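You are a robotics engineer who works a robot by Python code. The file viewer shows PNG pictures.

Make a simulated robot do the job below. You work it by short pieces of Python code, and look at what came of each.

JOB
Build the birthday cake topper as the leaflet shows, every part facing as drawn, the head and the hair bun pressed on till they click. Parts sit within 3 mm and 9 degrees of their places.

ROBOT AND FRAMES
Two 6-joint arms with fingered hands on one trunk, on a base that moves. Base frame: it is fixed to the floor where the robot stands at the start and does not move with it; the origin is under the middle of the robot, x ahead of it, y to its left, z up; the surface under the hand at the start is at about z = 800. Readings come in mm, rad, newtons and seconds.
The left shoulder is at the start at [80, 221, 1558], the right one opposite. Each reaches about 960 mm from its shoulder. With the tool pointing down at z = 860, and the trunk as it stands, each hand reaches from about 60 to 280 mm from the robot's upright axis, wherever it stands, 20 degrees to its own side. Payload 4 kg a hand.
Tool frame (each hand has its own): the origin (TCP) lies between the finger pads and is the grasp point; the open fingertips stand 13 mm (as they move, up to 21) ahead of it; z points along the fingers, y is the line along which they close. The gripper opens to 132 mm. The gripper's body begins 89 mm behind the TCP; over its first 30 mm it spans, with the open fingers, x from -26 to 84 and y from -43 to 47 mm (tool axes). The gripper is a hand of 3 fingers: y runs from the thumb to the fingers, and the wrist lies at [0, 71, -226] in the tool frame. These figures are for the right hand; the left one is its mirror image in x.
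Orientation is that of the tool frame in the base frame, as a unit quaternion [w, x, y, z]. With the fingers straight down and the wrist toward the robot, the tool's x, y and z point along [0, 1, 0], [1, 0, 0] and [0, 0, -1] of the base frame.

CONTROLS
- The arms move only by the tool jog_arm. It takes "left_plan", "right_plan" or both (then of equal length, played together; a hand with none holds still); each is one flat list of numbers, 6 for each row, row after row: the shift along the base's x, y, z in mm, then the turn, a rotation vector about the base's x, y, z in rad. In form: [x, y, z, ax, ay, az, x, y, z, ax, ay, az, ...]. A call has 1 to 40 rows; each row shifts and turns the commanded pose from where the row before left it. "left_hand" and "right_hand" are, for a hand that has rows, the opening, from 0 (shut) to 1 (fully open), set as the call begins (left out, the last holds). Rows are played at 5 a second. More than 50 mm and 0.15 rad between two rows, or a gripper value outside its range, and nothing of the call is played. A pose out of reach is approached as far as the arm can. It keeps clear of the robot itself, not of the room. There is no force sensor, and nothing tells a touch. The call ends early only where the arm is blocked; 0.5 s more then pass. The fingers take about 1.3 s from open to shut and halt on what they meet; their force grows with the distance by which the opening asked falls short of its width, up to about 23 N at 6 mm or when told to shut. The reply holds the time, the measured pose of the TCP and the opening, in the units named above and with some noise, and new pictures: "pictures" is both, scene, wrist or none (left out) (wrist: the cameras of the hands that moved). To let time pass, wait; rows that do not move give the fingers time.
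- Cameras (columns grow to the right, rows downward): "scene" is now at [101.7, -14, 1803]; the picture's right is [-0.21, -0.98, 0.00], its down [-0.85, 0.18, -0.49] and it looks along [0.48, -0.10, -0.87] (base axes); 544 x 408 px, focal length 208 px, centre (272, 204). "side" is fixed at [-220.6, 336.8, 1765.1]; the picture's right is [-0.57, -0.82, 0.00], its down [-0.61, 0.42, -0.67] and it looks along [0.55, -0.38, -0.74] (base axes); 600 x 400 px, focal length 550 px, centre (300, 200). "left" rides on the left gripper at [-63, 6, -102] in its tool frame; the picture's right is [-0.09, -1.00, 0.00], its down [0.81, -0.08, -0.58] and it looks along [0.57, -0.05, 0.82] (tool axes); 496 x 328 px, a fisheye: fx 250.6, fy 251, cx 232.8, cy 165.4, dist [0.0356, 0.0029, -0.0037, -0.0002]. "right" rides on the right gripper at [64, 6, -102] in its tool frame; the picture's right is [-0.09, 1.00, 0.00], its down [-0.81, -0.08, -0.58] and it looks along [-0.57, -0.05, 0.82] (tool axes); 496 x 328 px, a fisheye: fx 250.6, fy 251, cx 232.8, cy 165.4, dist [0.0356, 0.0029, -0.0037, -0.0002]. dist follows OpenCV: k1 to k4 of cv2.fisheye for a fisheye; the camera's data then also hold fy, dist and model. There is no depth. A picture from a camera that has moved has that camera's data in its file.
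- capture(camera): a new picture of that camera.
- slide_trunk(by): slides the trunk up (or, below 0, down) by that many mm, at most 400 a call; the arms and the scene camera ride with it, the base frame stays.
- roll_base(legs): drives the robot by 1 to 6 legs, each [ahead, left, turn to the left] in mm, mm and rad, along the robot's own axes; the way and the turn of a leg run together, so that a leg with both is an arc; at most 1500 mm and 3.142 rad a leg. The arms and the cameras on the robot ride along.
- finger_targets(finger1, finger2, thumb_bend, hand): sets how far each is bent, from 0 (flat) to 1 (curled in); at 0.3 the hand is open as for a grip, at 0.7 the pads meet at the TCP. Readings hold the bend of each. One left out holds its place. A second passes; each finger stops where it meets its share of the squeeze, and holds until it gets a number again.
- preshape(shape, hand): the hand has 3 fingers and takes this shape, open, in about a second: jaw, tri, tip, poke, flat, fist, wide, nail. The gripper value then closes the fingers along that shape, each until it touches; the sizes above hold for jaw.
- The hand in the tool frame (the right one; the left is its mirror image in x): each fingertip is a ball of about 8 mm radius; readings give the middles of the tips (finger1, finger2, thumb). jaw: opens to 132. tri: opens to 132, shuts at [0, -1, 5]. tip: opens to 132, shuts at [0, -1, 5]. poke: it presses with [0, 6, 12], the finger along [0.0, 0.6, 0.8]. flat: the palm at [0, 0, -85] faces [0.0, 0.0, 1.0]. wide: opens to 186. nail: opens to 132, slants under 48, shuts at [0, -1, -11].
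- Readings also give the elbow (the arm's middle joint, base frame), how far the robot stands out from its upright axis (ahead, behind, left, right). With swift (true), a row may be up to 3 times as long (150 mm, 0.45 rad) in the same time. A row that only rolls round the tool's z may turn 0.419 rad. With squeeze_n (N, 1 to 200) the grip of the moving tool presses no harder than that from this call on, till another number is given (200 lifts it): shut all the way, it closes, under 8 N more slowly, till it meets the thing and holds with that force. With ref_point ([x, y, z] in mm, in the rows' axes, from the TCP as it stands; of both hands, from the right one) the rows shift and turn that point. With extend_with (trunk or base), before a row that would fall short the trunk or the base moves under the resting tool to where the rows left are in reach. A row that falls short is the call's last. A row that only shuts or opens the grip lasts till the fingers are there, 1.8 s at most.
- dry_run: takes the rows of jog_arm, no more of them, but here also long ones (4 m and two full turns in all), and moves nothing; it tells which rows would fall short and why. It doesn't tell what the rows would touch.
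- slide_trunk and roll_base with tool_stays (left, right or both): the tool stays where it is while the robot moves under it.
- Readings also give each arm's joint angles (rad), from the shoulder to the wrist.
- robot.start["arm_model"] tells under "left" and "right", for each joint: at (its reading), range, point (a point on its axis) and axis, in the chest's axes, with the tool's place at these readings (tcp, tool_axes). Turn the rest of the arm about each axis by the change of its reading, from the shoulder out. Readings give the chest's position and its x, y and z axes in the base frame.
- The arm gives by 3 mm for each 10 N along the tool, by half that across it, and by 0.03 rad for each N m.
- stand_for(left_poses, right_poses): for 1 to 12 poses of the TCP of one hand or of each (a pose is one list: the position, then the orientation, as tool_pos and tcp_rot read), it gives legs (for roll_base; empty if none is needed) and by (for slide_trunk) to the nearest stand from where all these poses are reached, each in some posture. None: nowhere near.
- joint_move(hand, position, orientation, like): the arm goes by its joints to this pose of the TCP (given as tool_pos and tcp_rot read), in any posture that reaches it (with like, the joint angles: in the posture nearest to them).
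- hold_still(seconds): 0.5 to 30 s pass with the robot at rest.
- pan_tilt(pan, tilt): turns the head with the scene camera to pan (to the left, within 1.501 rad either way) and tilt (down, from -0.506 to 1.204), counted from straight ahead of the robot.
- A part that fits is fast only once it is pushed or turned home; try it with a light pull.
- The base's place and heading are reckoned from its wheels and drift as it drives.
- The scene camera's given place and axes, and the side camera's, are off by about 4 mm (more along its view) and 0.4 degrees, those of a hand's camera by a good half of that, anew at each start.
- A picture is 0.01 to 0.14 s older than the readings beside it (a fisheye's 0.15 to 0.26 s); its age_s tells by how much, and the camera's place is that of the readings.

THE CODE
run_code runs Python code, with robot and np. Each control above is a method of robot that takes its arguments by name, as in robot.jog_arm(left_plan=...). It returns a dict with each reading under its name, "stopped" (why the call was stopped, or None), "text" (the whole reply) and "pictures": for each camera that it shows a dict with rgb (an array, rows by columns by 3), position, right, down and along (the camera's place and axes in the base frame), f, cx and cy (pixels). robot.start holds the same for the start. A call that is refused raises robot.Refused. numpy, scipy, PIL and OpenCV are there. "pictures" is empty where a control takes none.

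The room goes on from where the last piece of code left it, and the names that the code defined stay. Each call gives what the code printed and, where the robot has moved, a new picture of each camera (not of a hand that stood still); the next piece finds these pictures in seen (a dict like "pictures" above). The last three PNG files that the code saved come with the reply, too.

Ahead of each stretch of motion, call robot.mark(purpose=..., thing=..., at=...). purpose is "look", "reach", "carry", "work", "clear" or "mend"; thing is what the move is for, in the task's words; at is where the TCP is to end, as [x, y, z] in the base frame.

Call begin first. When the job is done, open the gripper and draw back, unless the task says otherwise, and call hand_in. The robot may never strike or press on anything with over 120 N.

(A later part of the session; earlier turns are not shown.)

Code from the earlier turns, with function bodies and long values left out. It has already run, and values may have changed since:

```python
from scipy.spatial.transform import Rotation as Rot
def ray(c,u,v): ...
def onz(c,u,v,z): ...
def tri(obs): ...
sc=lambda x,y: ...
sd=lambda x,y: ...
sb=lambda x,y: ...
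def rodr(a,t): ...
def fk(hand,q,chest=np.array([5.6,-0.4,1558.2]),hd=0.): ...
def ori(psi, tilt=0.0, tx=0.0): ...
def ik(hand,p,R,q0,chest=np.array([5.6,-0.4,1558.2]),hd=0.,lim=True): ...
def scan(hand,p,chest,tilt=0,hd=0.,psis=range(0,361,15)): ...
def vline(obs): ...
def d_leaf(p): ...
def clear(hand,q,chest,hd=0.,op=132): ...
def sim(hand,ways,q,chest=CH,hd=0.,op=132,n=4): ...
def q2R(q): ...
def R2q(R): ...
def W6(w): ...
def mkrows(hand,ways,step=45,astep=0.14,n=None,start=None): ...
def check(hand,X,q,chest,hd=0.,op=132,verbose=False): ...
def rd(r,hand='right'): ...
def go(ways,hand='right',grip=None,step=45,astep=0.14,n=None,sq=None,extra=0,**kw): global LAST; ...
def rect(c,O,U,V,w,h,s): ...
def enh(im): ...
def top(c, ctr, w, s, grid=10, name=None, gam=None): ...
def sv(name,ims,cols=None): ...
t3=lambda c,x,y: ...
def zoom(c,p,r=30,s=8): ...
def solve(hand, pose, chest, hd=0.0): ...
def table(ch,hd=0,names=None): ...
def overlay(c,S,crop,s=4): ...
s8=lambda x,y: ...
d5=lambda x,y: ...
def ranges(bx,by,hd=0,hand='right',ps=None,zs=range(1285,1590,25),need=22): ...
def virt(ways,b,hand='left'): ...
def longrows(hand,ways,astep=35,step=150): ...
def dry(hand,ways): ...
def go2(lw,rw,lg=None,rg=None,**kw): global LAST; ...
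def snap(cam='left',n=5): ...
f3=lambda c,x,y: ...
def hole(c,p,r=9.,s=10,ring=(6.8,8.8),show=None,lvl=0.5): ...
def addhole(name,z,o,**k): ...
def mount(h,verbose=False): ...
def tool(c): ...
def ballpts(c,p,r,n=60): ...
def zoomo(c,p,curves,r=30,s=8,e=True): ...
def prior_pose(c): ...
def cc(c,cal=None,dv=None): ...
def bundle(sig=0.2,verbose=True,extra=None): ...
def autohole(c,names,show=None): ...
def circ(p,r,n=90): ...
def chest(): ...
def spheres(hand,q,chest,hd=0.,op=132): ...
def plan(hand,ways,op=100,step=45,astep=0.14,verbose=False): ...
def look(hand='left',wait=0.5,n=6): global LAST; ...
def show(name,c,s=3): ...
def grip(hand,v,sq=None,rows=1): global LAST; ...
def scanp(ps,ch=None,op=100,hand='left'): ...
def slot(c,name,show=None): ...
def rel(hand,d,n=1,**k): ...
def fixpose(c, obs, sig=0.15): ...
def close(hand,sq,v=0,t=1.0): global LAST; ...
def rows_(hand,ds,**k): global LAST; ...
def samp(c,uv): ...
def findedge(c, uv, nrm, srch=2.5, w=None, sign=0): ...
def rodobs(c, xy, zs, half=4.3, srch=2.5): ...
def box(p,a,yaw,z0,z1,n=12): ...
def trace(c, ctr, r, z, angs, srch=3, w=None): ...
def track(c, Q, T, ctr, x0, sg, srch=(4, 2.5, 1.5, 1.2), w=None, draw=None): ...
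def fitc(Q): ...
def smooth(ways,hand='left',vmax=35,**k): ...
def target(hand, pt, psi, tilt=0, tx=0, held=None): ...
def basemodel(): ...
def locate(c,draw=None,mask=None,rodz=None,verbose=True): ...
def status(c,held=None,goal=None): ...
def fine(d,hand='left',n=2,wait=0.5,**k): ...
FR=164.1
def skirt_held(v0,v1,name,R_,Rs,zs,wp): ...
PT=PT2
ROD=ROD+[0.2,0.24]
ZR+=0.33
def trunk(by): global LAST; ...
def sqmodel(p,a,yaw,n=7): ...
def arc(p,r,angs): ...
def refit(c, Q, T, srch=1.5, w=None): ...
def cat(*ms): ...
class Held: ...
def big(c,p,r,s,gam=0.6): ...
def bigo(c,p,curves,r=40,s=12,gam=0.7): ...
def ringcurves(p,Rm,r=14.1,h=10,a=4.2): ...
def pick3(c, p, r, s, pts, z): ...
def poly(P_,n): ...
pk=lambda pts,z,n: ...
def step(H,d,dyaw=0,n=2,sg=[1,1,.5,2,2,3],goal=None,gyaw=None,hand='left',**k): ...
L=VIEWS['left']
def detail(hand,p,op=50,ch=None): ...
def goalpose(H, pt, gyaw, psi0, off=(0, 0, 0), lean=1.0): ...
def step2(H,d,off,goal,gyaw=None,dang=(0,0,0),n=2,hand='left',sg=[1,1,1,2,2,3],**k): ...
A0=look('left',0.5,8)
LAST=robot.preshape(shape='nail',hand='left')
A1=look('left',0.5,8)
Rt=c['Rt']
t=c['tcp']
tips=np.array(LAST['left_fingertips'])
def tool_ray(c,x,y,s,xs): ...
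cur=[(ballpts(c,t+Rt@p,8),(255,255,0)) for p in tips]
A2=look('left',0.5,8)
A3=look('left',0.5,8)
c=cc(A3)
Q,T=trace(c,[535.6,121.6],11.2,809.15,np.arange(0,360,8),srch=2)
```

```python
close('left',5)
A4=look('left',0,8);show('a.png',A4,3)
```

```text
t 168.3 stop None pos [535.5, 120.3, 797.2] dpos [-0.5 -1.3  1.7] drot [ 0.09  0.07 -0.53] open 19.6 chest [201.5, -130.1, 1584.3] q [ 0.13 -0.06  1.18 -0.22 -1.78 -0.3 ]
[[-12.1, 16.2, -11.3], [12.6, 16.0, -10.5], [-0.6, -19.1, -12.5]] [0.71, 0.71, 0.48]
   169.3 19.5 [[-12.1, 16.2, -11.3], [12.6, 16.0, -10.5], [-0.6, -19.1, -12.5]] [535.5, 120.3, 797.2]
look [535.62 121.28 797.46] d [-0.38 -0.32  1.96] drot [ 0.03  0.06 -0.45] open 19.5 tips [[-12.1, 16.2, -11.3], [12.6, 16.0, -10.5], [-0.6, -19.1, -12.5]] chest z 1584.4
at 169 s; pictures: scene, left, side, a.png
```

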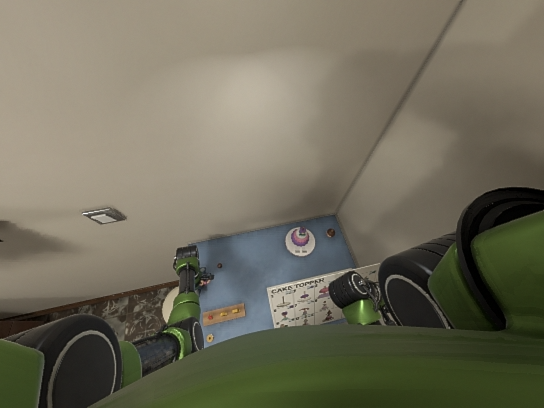

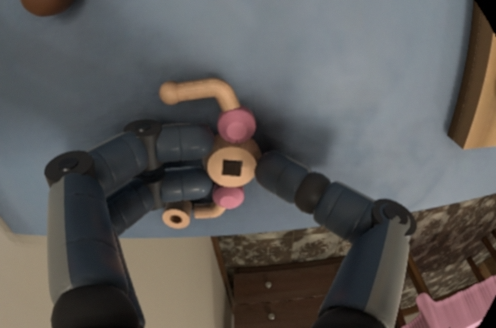

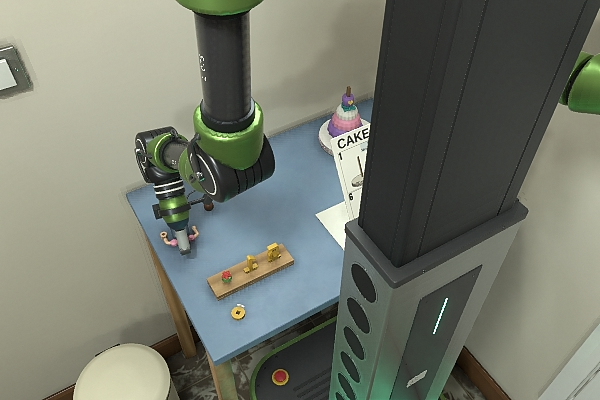

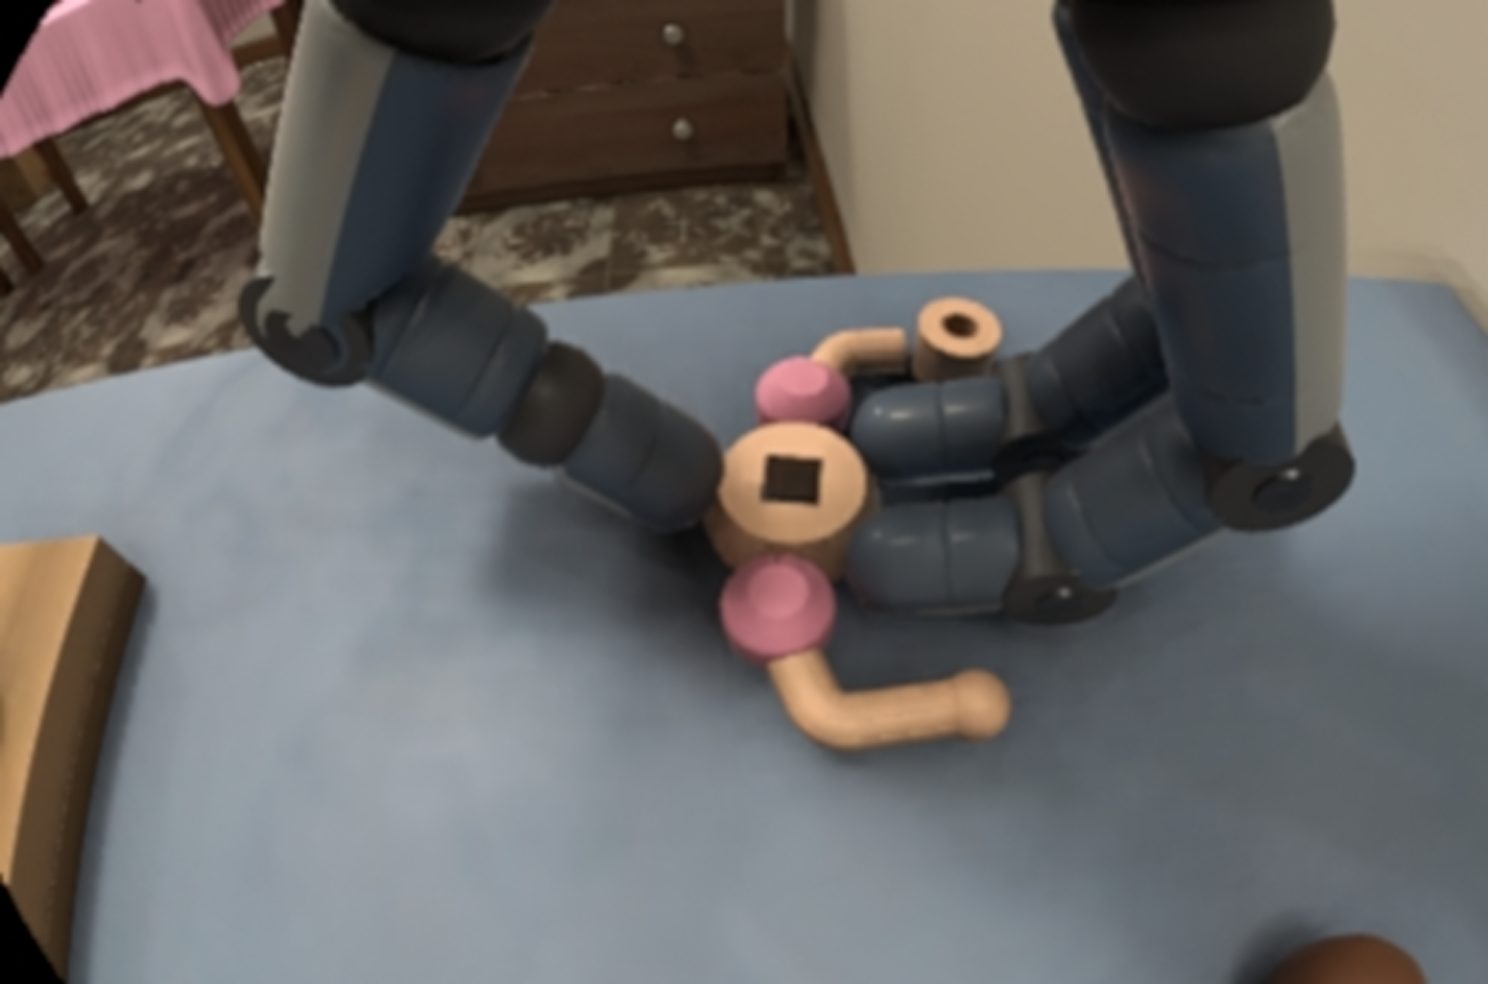

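```python
c=cc(A4)
def px(x,y,s=3): return np.array([495.5-(x+.5)/s,327.5-(y+.5)/s])
c1=cc(L[1]);c2=cc(A2);c0=cc(A1)
uvh1=hole(c1,PT['hand'],r=7,ring=(4.5,6))[0]
ph=onz(c2,*px(953,331),812);uvh2=hole(c2,ph,r=7,ring=(4.5,6))[0]
print('ring hole',tri([(c1,*uvh1),(c2,*uvh2)]))
print('ball',tri([(c2,*px(970,712)),(c0,*px(931,757)),(cc(A0),*px(624,520,2))]))
print('shoulder top',tri([(c2,*px(770,601)),(c0,*px(775,672))]),tri([(c2,*px(797,388)),(c0,*px(797,491))]))
robot.mark(purpose='carry',thing='arms',at=[613,-392.6,928])
rows_('left',[(0,0,3),(0,0,4),(0,0,6),(0,0,8)])
A5=look('left',0.5,8);show('a.png',A5,3)
```

```text
ring hole (array([572.1 , 150.29, 808.86]), [[0.0, 0.3], [0.5, -0.3]])
ball (array([553.59,  82.6 , 809.31]), [[0.4, 0.3], [-0.1, -0.3], [-0.2, 0.0]])
shoulder top (array([530.68, 101.95, 811.53]), [[0.6, -0.0], [-0.4, 0.0]]) (array([540.73, 136.58, 814.1 ]), [[0.3, -0.0], [-0.2, 0.0]])
t 170.6 stop None pos [536.1, 122.1, 817.9] dpos [0.1 0.5 1.4] drot [-0.09 -0.07 -0.53] open 19.7 chest [201.6, -130.0, 1584.3] q [ 0.13 -0.09  1.28 -0.22 -1.85 -0.32]
look [535.9  121.33 817.79] d [-0.1  -0.27  1.29] drot [-0.03 -0.07 -0.47] open 19.7 tips [[-12.1, 16.2, -11.3], [12.1, 16.9, -10.7], [-0.6, -19.1, -12.5]] chest z 1584.3
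at 171 s; pictures: scene, left, side, a.png
```

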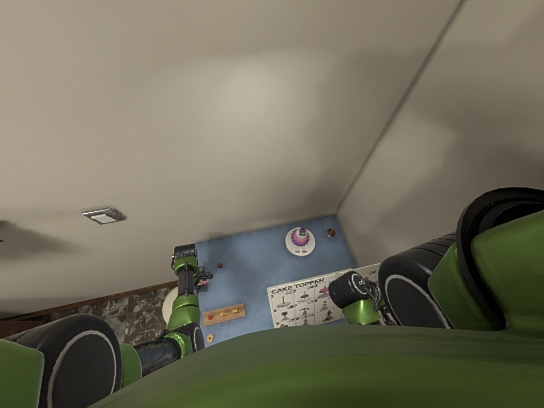

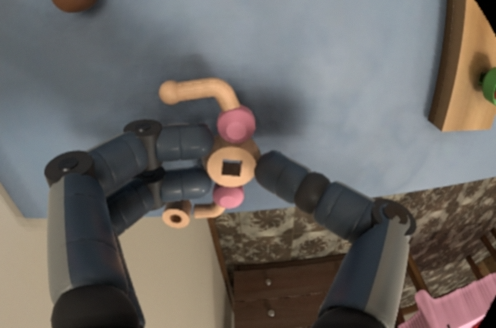

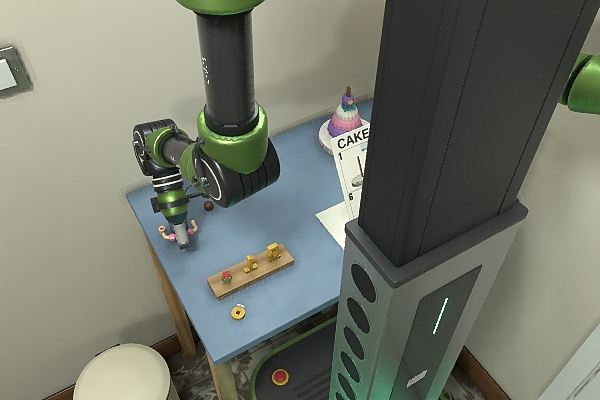

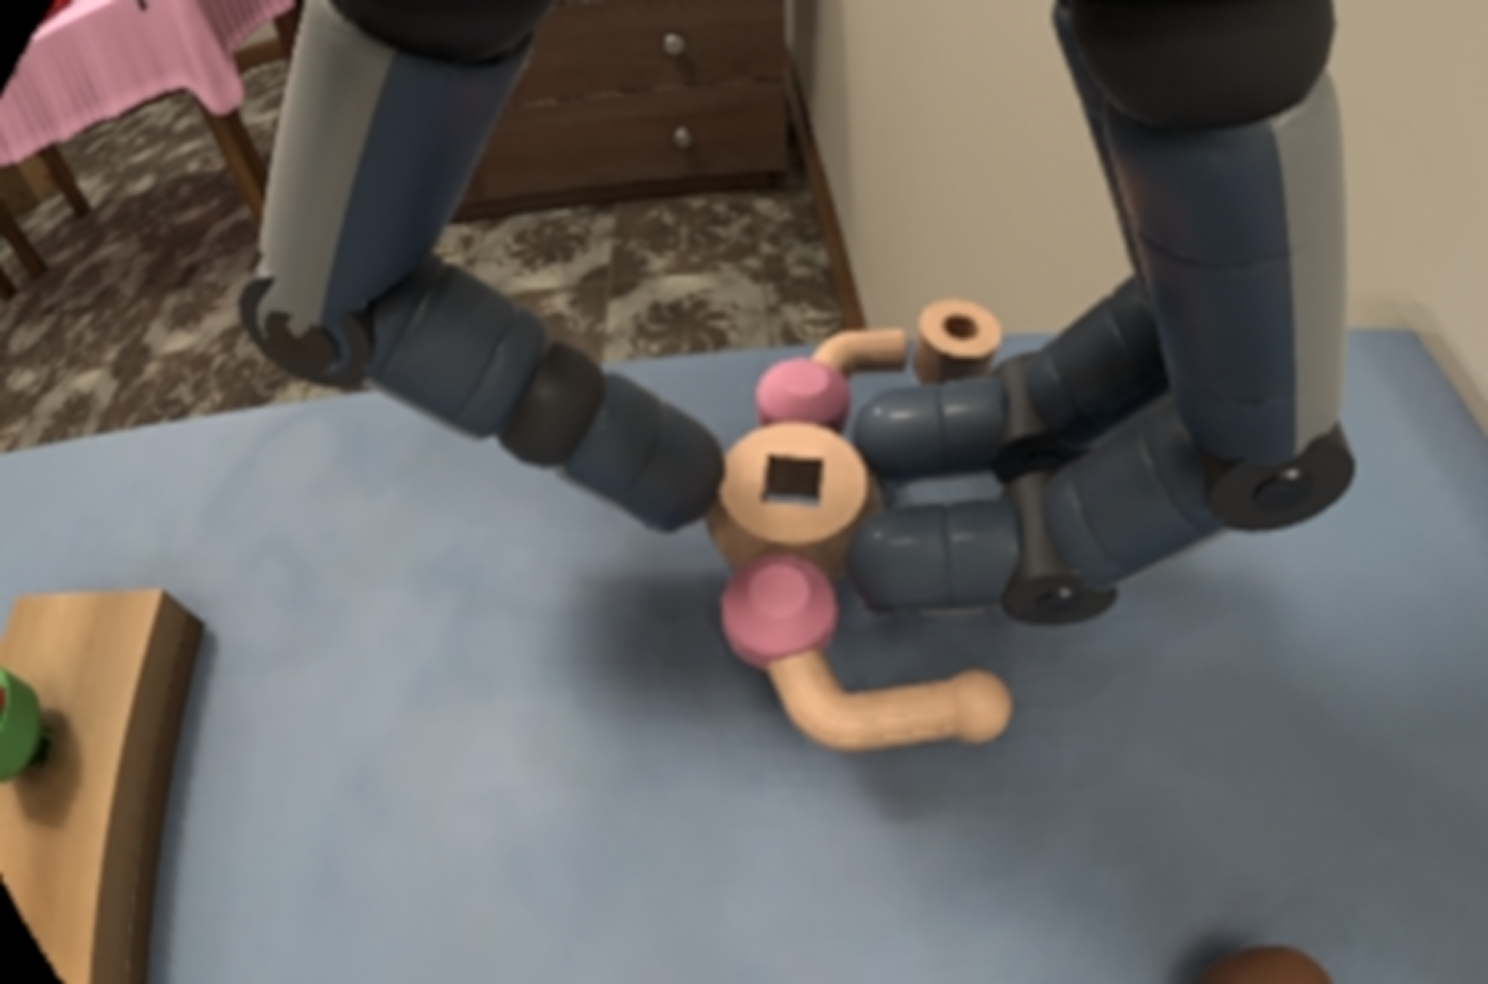

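```python
c=cc(A4);_,pa,_,ya=hole(c,[535.5,121.5,809.15]);print(pa,ya)
pr=onz(c,*px(959,326),809.15);pbl=onz(c,*px(977,705),807);ps1=onz(c,*px(778,607),806);
m1=trace(c,pa,11.2,809.15,np.arange(0,360,10),srch=1.5)
m2=trace(c,pr,7.2,809.15,np.arange(0,360,15),srch=1.8);print(fitc(m2[0]))
m3=trace(c,pbl,4.3,807,np.arange(-130,110,15),srch=1.8);print(fitc(m3[0]))
m4=trace(c,ps1,7.5,806,np.r_[np.arange(-60,20,12),np.arange(130,230,12)],srch=1.8);print(fitc(m4[0]))
m5=refit(c,*poly(np.array([onz(c,*px(*a),806) for a in [(935,738),(860,747),(820,740),(785,700)]]),12));m6=refit(c,*poly(np.array([onz(c,*px(*a),806) for a in [(935,680),(860,692)]]),6))
sq_=sqmodel(pa,4.2,ya)
Qa,Ta=cat(sq_,m1,m2,m3,m4,m5,m6)
HA=Held(A4,Qa,Ta,pa,ya,r=85);HA.see(A5);print(Rot.from_matrix(HA.R).as_euler('xyz',degrees=True))
RING=rodr([0,0,1],-np.radians(ya))@(np.r_[fitc(m2[0])[0][:2],809.15]-pa);print('ring in part axes',RING)
G=goalpose(HA,[*ROD,ZR+5],FR,-196,(0,0,-10));G[:3]-=[-0.9,-0.4,1.4];print(G)
ways=[[539,105,850,-23,0,-3],[548,40,875,-50,0,-6],[570,-130,935,-115,0,-2],[600,-320,985,-180,0,0],[611,-385,985,-194,0,0],G+W6((0,0,14)),G]
plan('left',ways,op=25,verbose=True)
```

```text
[535.96 121.02 809.15] -15.728892651924193
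(array([572.17, 149.68,   7.68]), np.float64(0.0666981709942247))
(array([553.82,  82.85,   4.56]), np.float64(0.0642861290490675))
(array([530.64, 102.96,   8.02]), np.float64(0.08191597076906731))
track [-0.   -0.01  0.08 -0.02  0.12 -0.  ] sd [0.04 0.06 0.12 0.19 0.22 0.08] n 131 / 131 mad px 0.038
track [ 0.12 -0.22  0.22 -0.18  0.54 -0.01] sd [0.04 0.08 0.15 0.21 0.25 0.1 ] n 127 / 131 mad px 0.143
in hand [ -0.33   0.55 -11.83]
[179.72  -0.29  90.28]
ring in part axes [27.09 37.4   0.  ]
[ 614.26 -392.73  957.6  -195.62   -0.28   -0.29]
[536. 122. 816. -15.   0.   0.] [ 0.12 -0.07  1.25 -0.21 -1.85 -0.31] 0.1 [ 90. 613. 213.]
[539. 107. 848. -22.   0.  -3.] [ 0.06 -0.14  1.43 -0.24 -1.89 -0.39] 0.0 [ 99. 613. 212.]
[541.  90. 859. -30.   0.  -4.] [-0.01 -0.17  1.49 -0.27 -1.89 -0.45] 0.0 [103. 614. 209.]
[544.  71. 866. -37.   0.  -5.] [-0.08 -0.18  1.53 -0.29 -1.88 -0.52] 0.0 [107. 604. 199.]
[546.  52. 871. -45.   0.  -6.] [-0.16 -0.19  1.55 -0.32 -1.87 -0.58] 0.0 [109. 581. 186.]
[549.  33. 878. -53.   0.  -6.] [-0.24 -0.18  1.57 -0.35 -1.87 -0.64] 0.0 [110. 558. 173.]
[551.  14. 885. -61.   0.  -6.] [-0.31 -0.17  1.58 -0.38 -1.88 -0.7 ] 0.0 [111. 534. 160.]
[554.  -6. 892. -68.   0.  -5.] [-0.39 -0.16  1.59 -0.41 -1.88 -0.77] 0.0 [112. 510. 149.]
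[556. -26. 899. -76.   0.  -5.] [-0.46 -0.14  1.59 -0.45 -1.88 -0.84] 0.0 [114. 486. 137.]
[559. -46. 907. -84.   0.  -4.] [-0.53 -0.12  1.59 -0.48 -1.87 -0.92] 0.0 [117. 462. 127.]
[561. -66. 914. -91.   0.  -4.] [-0.59 -0.1   1.59 -0.52 -1.86 -0.99] 0.0 [120. 439. 118.]
[564. -87. 921. -99.   0.  -3.] [-0.65 -0.07  1.58 -0.56 -1.85 -1.07] 0.0 [124. 416. 111.]
[ 567. -107.  928. -107.    0.   -2.] [-0.71 -0.05  1.58 -0.59 -1.82 -1.15] 0.0 [123. 395. 105.]
[ 570. -129.  935. -114.    0.   -2.] [-0.76 -0.02  1.57 -0.62 -1.79 -1.24] 0.0 [118. 375. 102.]
[ 573. -149.  941. -122.    0.   -2.] [-0.8   0.    1.56 -0.64 -1.75 -1.33] 0.0 [114. 357. 103.]
[ 576. -170.  949. -130.    0.   -1.] [-0.83  0.02  1.55 -0.66 -1.71 -1.42] 0.0 [103. 340. 104.]
[ 579. -190.  957. -138.    0.   -1.] [-0.87  0.05  1.55 -0.68 -1.66 -1.51] 0.0 [ 92. 325. 104.]
[ 582. -211.  965. -145.    0.   -1.] [-0.89  0.07  1.54 -0.68 -1.6  -1.6 ] 0.0 [ 82. 310. 105.]
[ 586. -232.  972. -153.    0.   -0.] [-0.92  0.1   1.53 -0.68 -1.54 -1.7 ] 0.0 [ 72. 296. 107.]
[ 589. -255.  978. -161.    0.   -0.] [-0.94  0.13  1.51 -0.67 -1.48 -1.79] 0.0 [ 63. 282. 103.]
[ 593. -279.  982. -168.    0.   -0.] [-0.95  0.17  1.47 -0.65 -1.41 -1.89] 0.0 [ 55. 266. 100.]
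[ 598. -306.  985. -176.    0.   -0.] [-0.97  0.21  1.42 -0.63 -1.33 -1.98] 0.0 [ 48. 249.  99.]
[ 603. -337.  985. -184.    0.    0.] [-0.98  0.27  1.34 -0.6  -1.24 -2.07] 0.0 [ 40. 228.  99.]
[ 609. -376.  985. -192.    0.    0.] [-1.    0.36  1.21 -0.56 -1.14 -2.16] 0.0 [ 32. 199. 103.]
[ 614. -393.  958. -196.   -0.   -0.] [-1.    0.42  1.03 -0.56 -1.01 -2.15] 0.0 [ 26. 183. 105.]
24 rows; clear [ 26. 183.  99.] err 0.1 q [-1.    0.42  1.03 -0.56 -1.01 -2.15] | every row is in reach
at 171 s; pictures: scene, side, a.png
```

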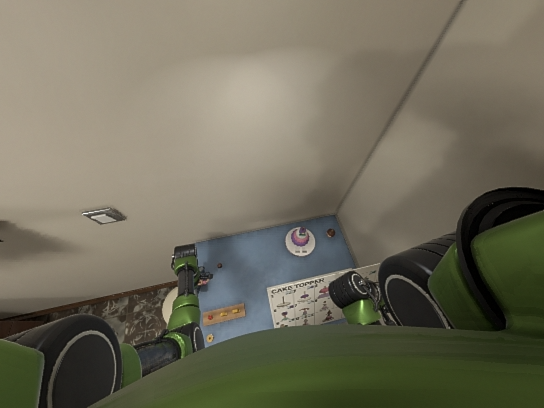

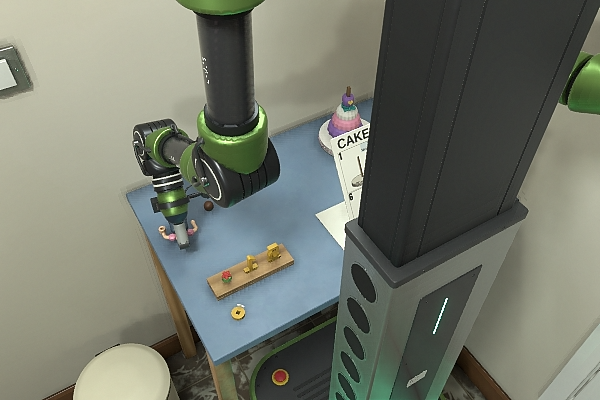

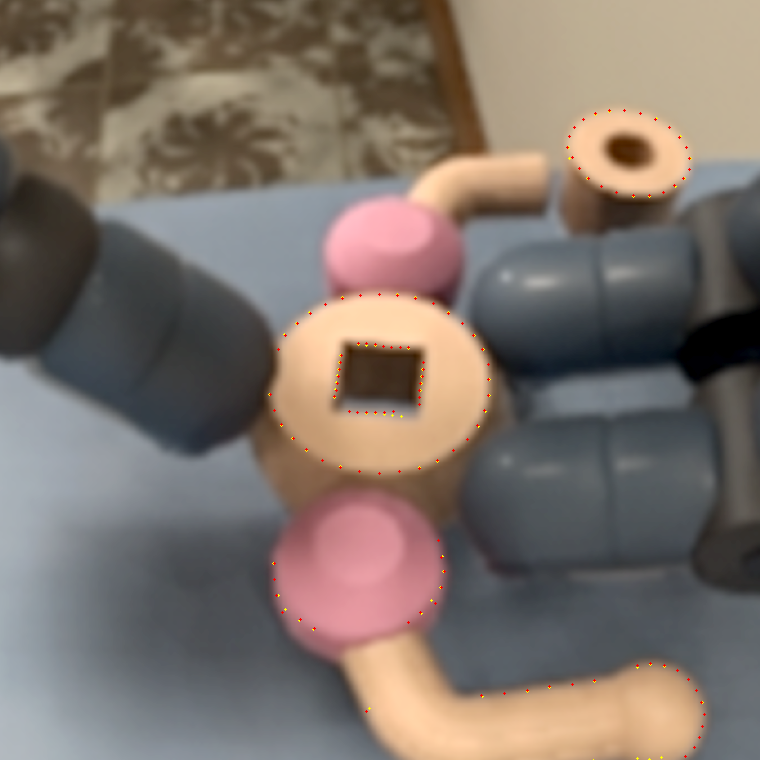

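```python
go(ways,'left');v=look('left',0.5,8);dr=[];c=locate(v,dr);HA.see(v,None,sg=[1,1,1,2,2,3]);HA.world(c);pbot=c['tcp']+c['Rt']@(HA.p+HA.R@[0,0,-10]);print('bottom-goal',pbot-[*ROD,ZR]);sv('a.png',[dr[0],HA.im]);show('b.png',v,2)
```

```text
t 176.9 stop None pos [611.4, -393.2, 960.1] dpos [-2.86 -0.47  2.5 ] drot [-0.09  0.01 -0.07] open 19.2 chest [203.6, -132.8, 1584.7] q [-1.    0.4   1.09 -0.56 -1.03 -2.16]
look [ 611.97 -392.76  960.53] d [-2.29 -0.03  2.93] drot [-0.08 -0.01 -0.1 ] open 19.2 tips [[-12.1, 16.2, -11.3], [12.1, 16.9, -10.7], [-0.6, -19.1, -12.5]] chest z 1584.7
locate [ 0.23  0.14  0.04  0.01 -0.01  0.01] sd [0.31 0.3  0.19] n 101 mad 0.076 tcp [ 612.24 -392.62  960.56]
track [ 0.29  0.1  -0.25 -0.27  0.49  0.02] sd [0.06 0.12 0.2  0.29 0.29 0.14] n 109 / 131 mad px 0.191
in hand [  0.02   0.63 -11.35]
WORLD [ 611.69 -392.42  971.92] minus goal [-1.31  0.21 16.09] yaw err -0.06 axis lean deg [ 0.02 -0.02]
bottom-goal [-1.31  0.21  6.09]
at 177 s; pictures: scene, left, side, a.png, b.png
```

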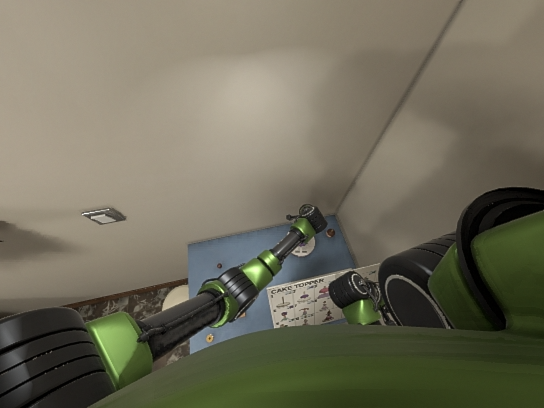

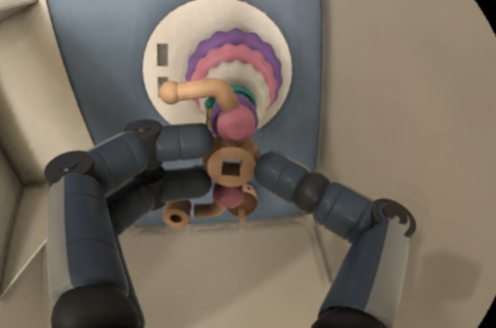

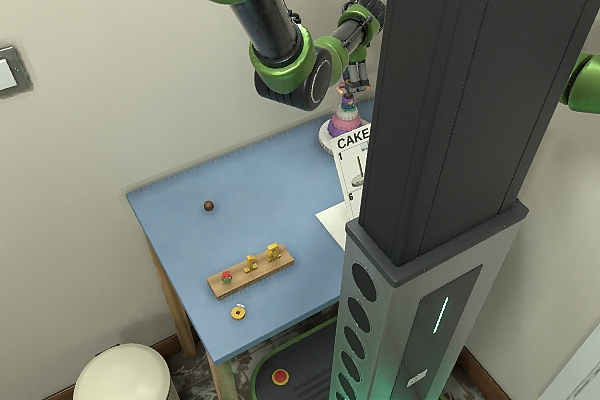

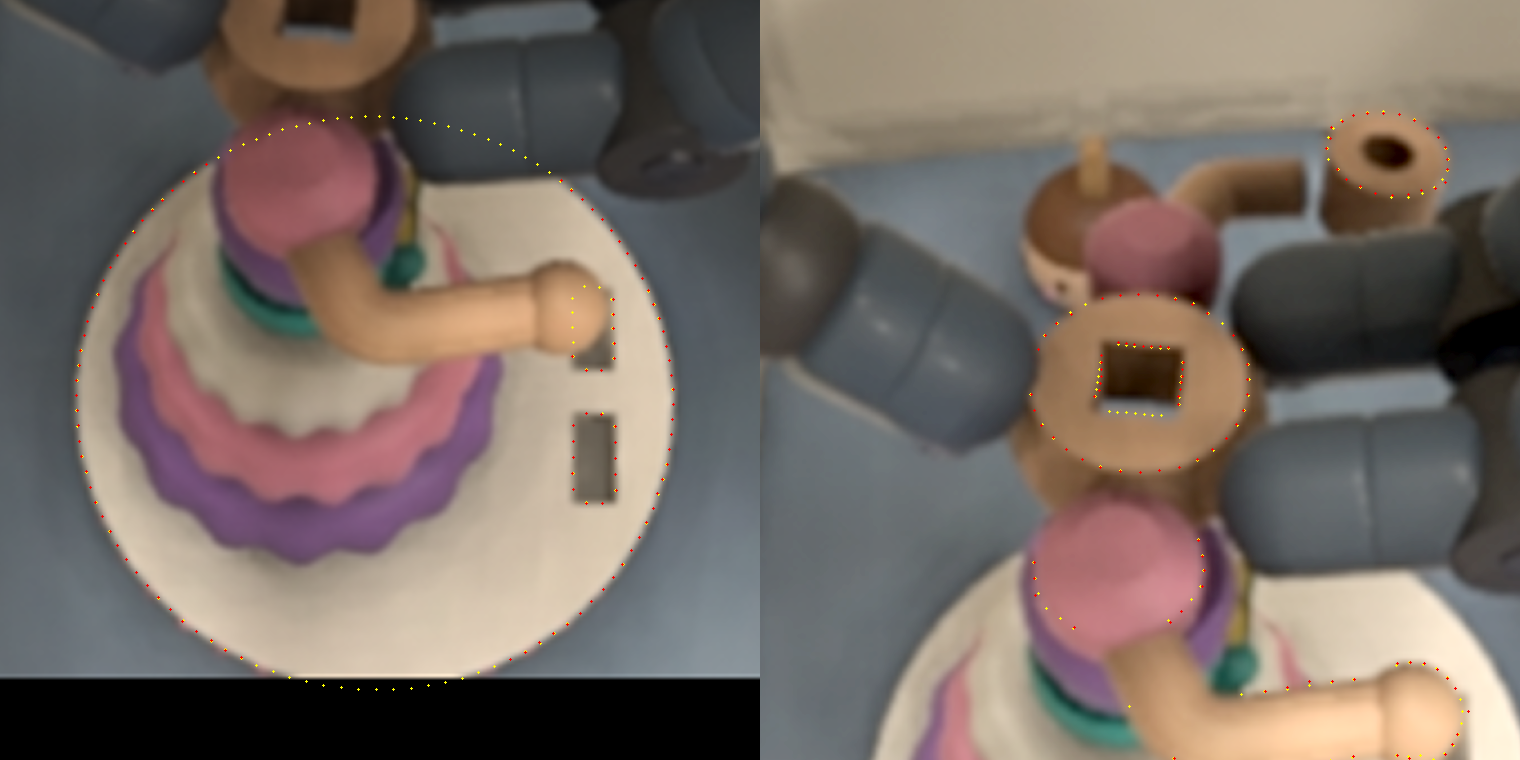

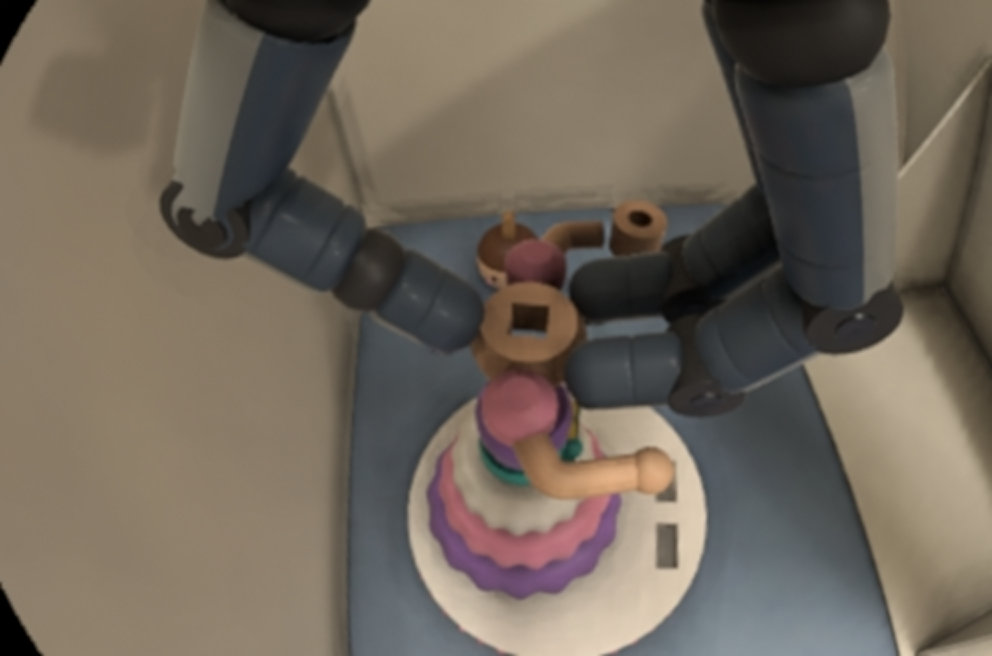

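```python
c,e=step2(HA,(0.9,-0.2,-4.2),(0,0,-10),[*ROD,ZR],sg=[1,1,.3,2,2,3])
```

```text
t 178.1 stop None pos [614.2, -393.1, 956.7] dpos [-0.96 -0.17  3.3 ] drot [-0.09  0.01 -0.07] open 19.2 chest [203.5, -132.6, 1584.7] q [-1.    0.4   1.07 -0.56 -1.02 -2.15]
look [ 614.28 -391.99  956.  ] d [-0.89  0.94  2.6 ] drot [-0.11 -0.02 -0.11] open 19.2 tips [[-12.1, 16.2, -11.3], [12.1, 16.9, -10.7], [-0.6, -19.1, -12.5]] chest z 1584.7
locate [-0.62 -0.05  0.5  -0.    0.01  0.  ] sd [0.31 0.29 0.2 ] n 102 mad 0.073 tcp [ 613.64 -392.05  956.5 ]
track [ 0.27  0.07 -0.22 -0.26  0.41  0.05] sd [0.05 0.09 0.16 0.29 0.28 0.14] n 109 / 131 mad px 0.176
in hand [ -0.01   0.62 -11.39]
WORLD [ 613.12 -391.82  967.89] minus goal [ 0.12  0.81 12.06] yaw err -0.05 axis lean deg [0.12 0.03]
POINT-goal [0.1  0.81 2.06]
at 179 s; pictures: scene, left, side, a.png
```

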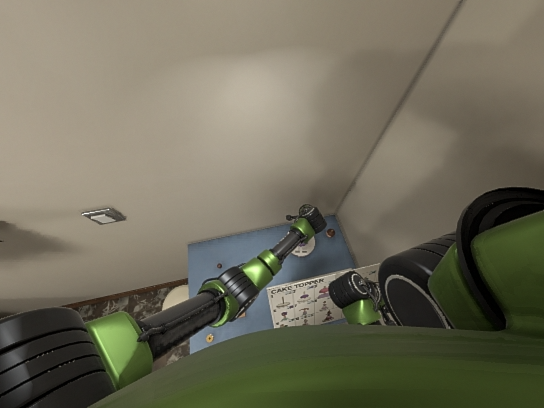

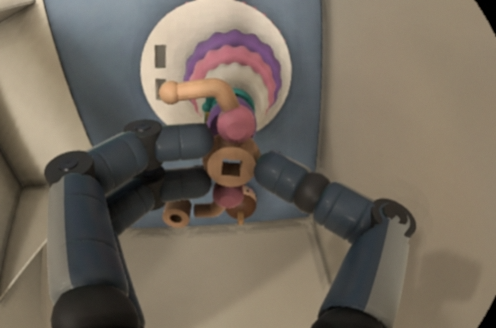

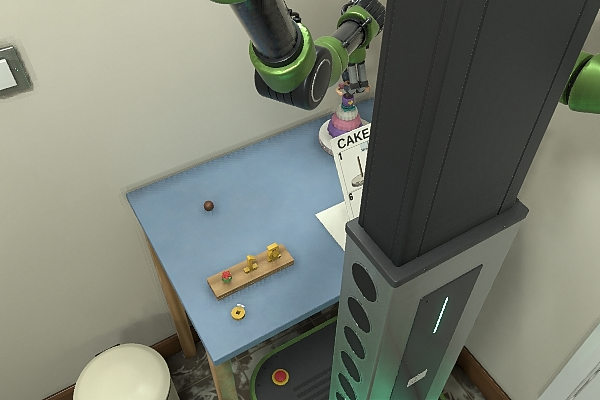

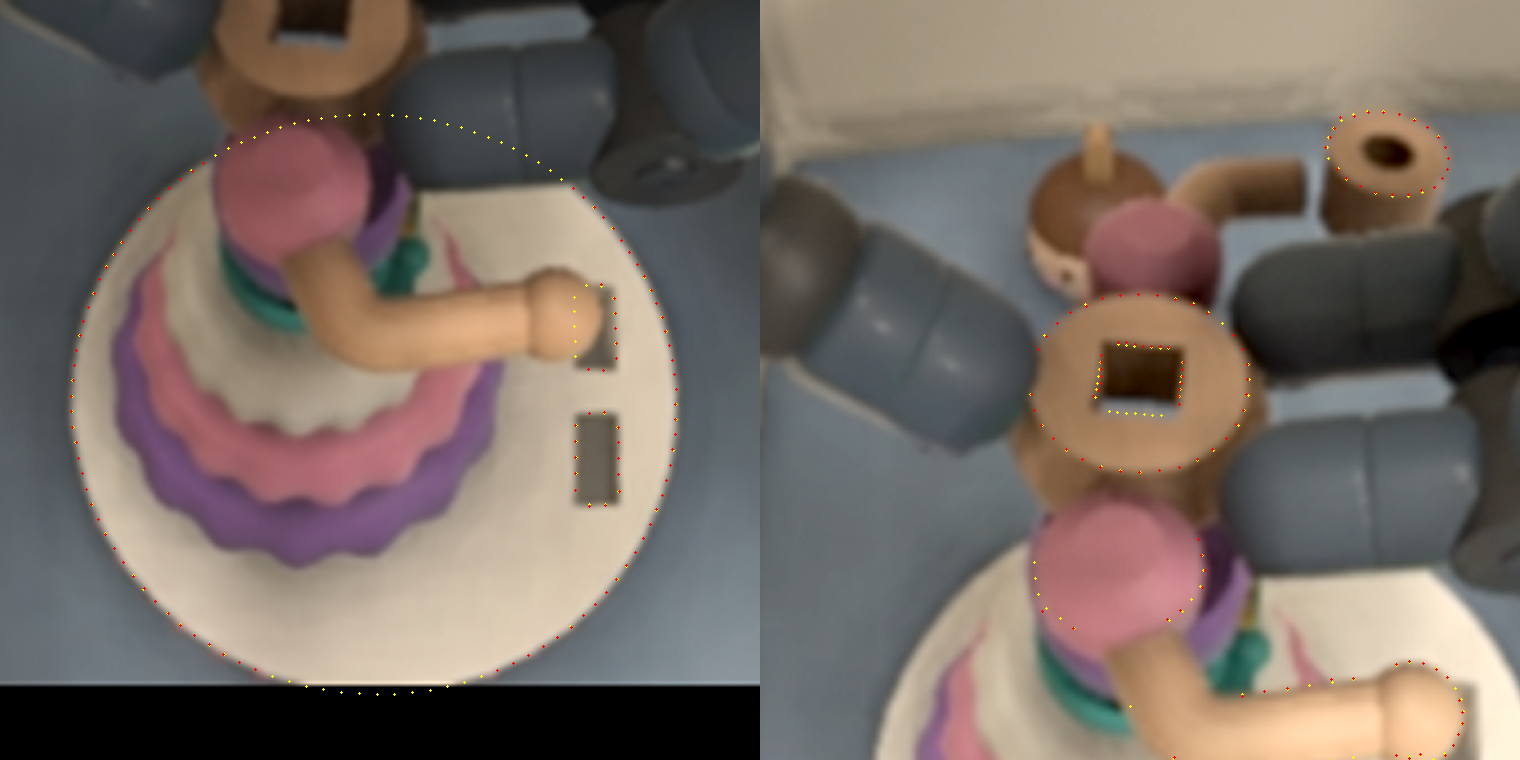

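```python
rows_('left',[(-0.1,-0.6,-0.8),(0,0,-1.2),(0,0,-1.5),(0,0,-1.5),(0,0,-1.5)])
def check2(H,off,goal,gyaw=None,hand='left',sg=[1,1,1,2,2,3],**k):
    v=look(hand,0.5,8);dr=[];c=locate(v,dr,**k);H.see(v,None,sg=sg);H.world(c,goal,gyaw)
    e=c['tcp']+c['Rt']@(H.p+H.R@np.array(off,float))-np.array(goal);print('POINT-goal',e);sv('a.png',[dr[0],H.im]);return c,e
c,e=check2(HA,(0,0,-10),[*ROD,ZR])
```

```text
t 179.9 stop None pos [613.4, -392.7, 949.2] dpos [-1.66  0.83  2.3 ] drot [-0.09  0.01 -0.07] open 18.3 chest [203.0, -131.8, 1584.3] q [-1.    0.41  1.03 -0.57 -0.99 -2.14]
look [ 614.07 -392.88  948.71] d [-0.99  0.66  1.82] drot [-0.15 -0.07 -0.11] open 18.3 tips [[-12.1, 16.2, -11.3], [12.4, 15.4, -10.8], [-0.1, -19.2, -11.1]] chest z 1584.3
locate [-0.18  0.11  0.86  0.   -0.    0.01] sd [0.29 0.29 0.19] n 100 mad 0.086 tcp [ 613.9  -392.76  949.57]
track [-0.38 -0.16  0.08 -1.93 -2.13  0.1 ] sd [0.05 0.11 0.18 0.27 0.29 0.13] n 119 / 131 mad px 0.201
in hand [ -0.4    0.05 -11.69]
WORLD [ 614.02 -392.3   961.25] minus goal [1.02 0.33 5.42] yaw err 0.02 axis lean deg [ 2.58 -1.62]
POINT-goal [ 0.57  0.62 -4.57]
at 180 s; pictures: scene, left, side, a.png
```

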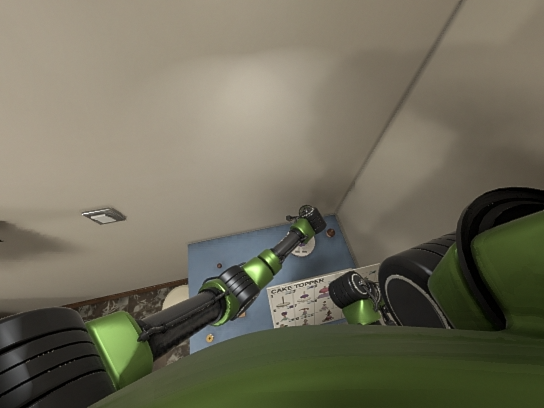

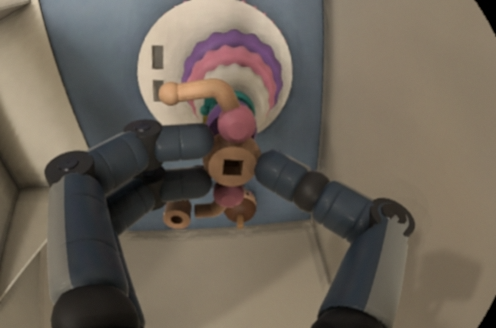

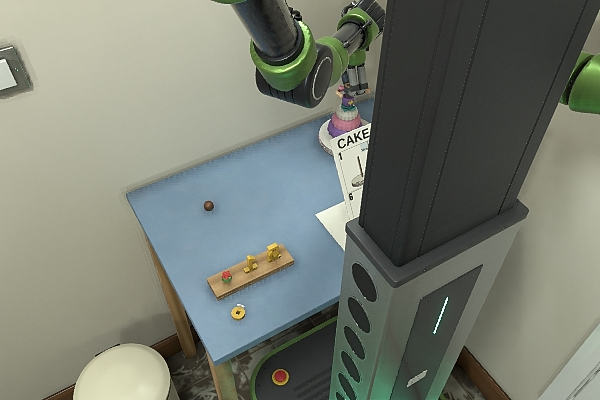

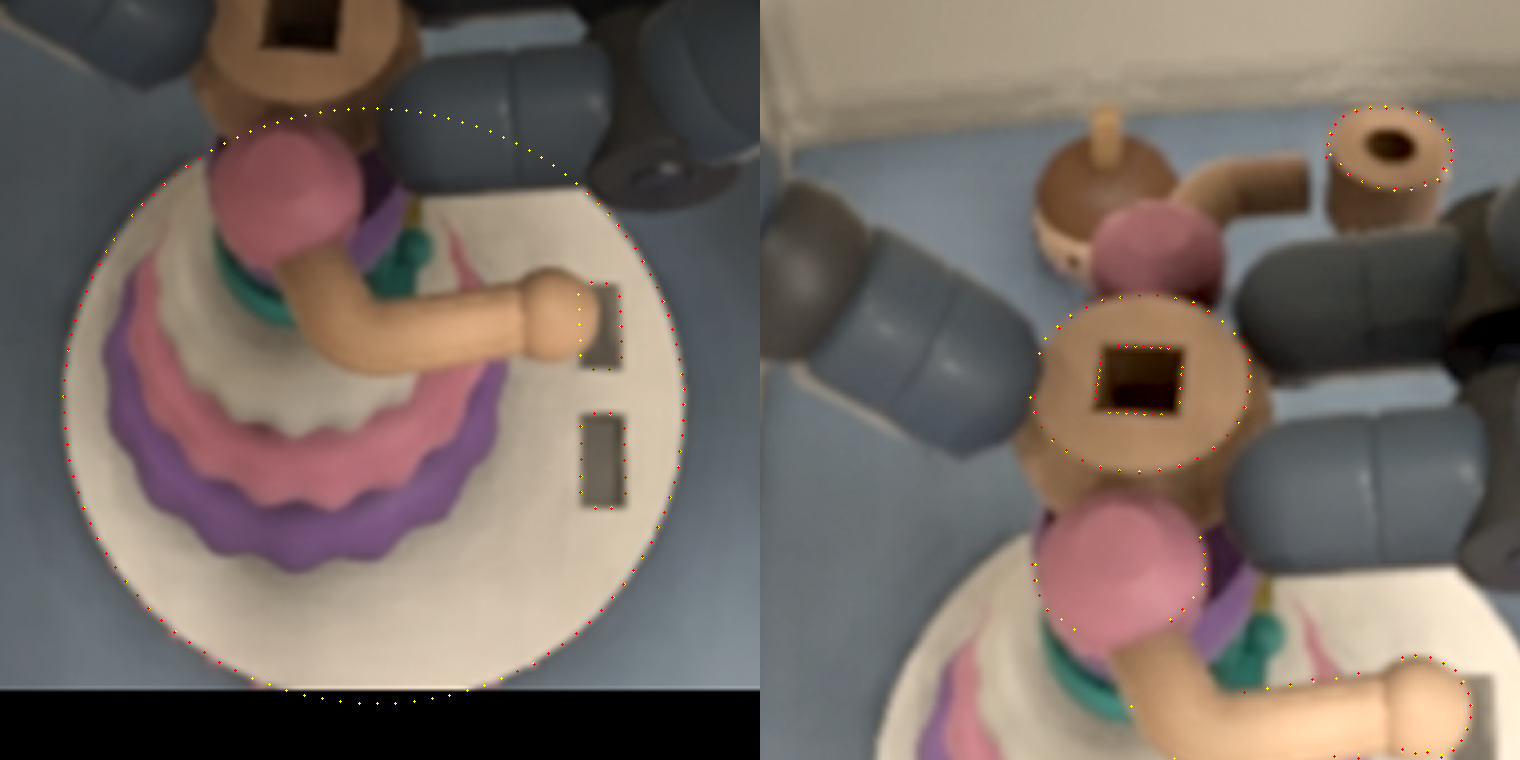

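```python
rows_('left',[(-0.7,0,-2),(0,0,-3),(0,0,-5),(0,0,-5),(0,0,-4),(0,0,-1.8)])
HA.Q,HA.T=HA.Q[28:],HA.T[28:]
c,e=check2(HA,(0,0,-10),[*ROD,929.5])
```

```text
t 182.0 stop None pos [613.9, -393.7, 928.8] dpos [-0.46 -0.17  2.7 ] drot [-0.18 -0.06 -0.07] open 18.2 chest [203.2, -131.8, 1584.3] q [-1.    0.44  0.93 -0.6  -0.93 -2.09]
look [ 614.25 -393.55  928.38] d [-0.11 -0.01  2.28] drot [-0.18 -0.07 -0.13] open 18.2 tips [[-12.1, 16.2, -11.3], [11.9, 17.0, -10.9], [0.1, -19.9, -12.0]] chest z 1584.3
locate [-0.26  0.29  0.72  0.01  0.    0.01] sd [0.27 0.27 0.17] n 97 mad 0.086 tcp [ 614.   -393.24  929.09]
track [-0.05 -0.53  0.18 -2.63 -1.26  0.07] sd [0.09 0.15 0.27 0.35 0.44 0.16] n 86 / 103 mad px 0.296
in hand [ -0.68   0.47 -11.79]
WORLD [ 613.79 -392.39  940.87] minus goal [ 0.79  0.24 11.37] yaw err -0.03 axis lean deg [ 1.72 -2.29]
POINT-goal [0.49 0.64 1.38]
at 182 s; pictures: scene, left, side, a.png
```

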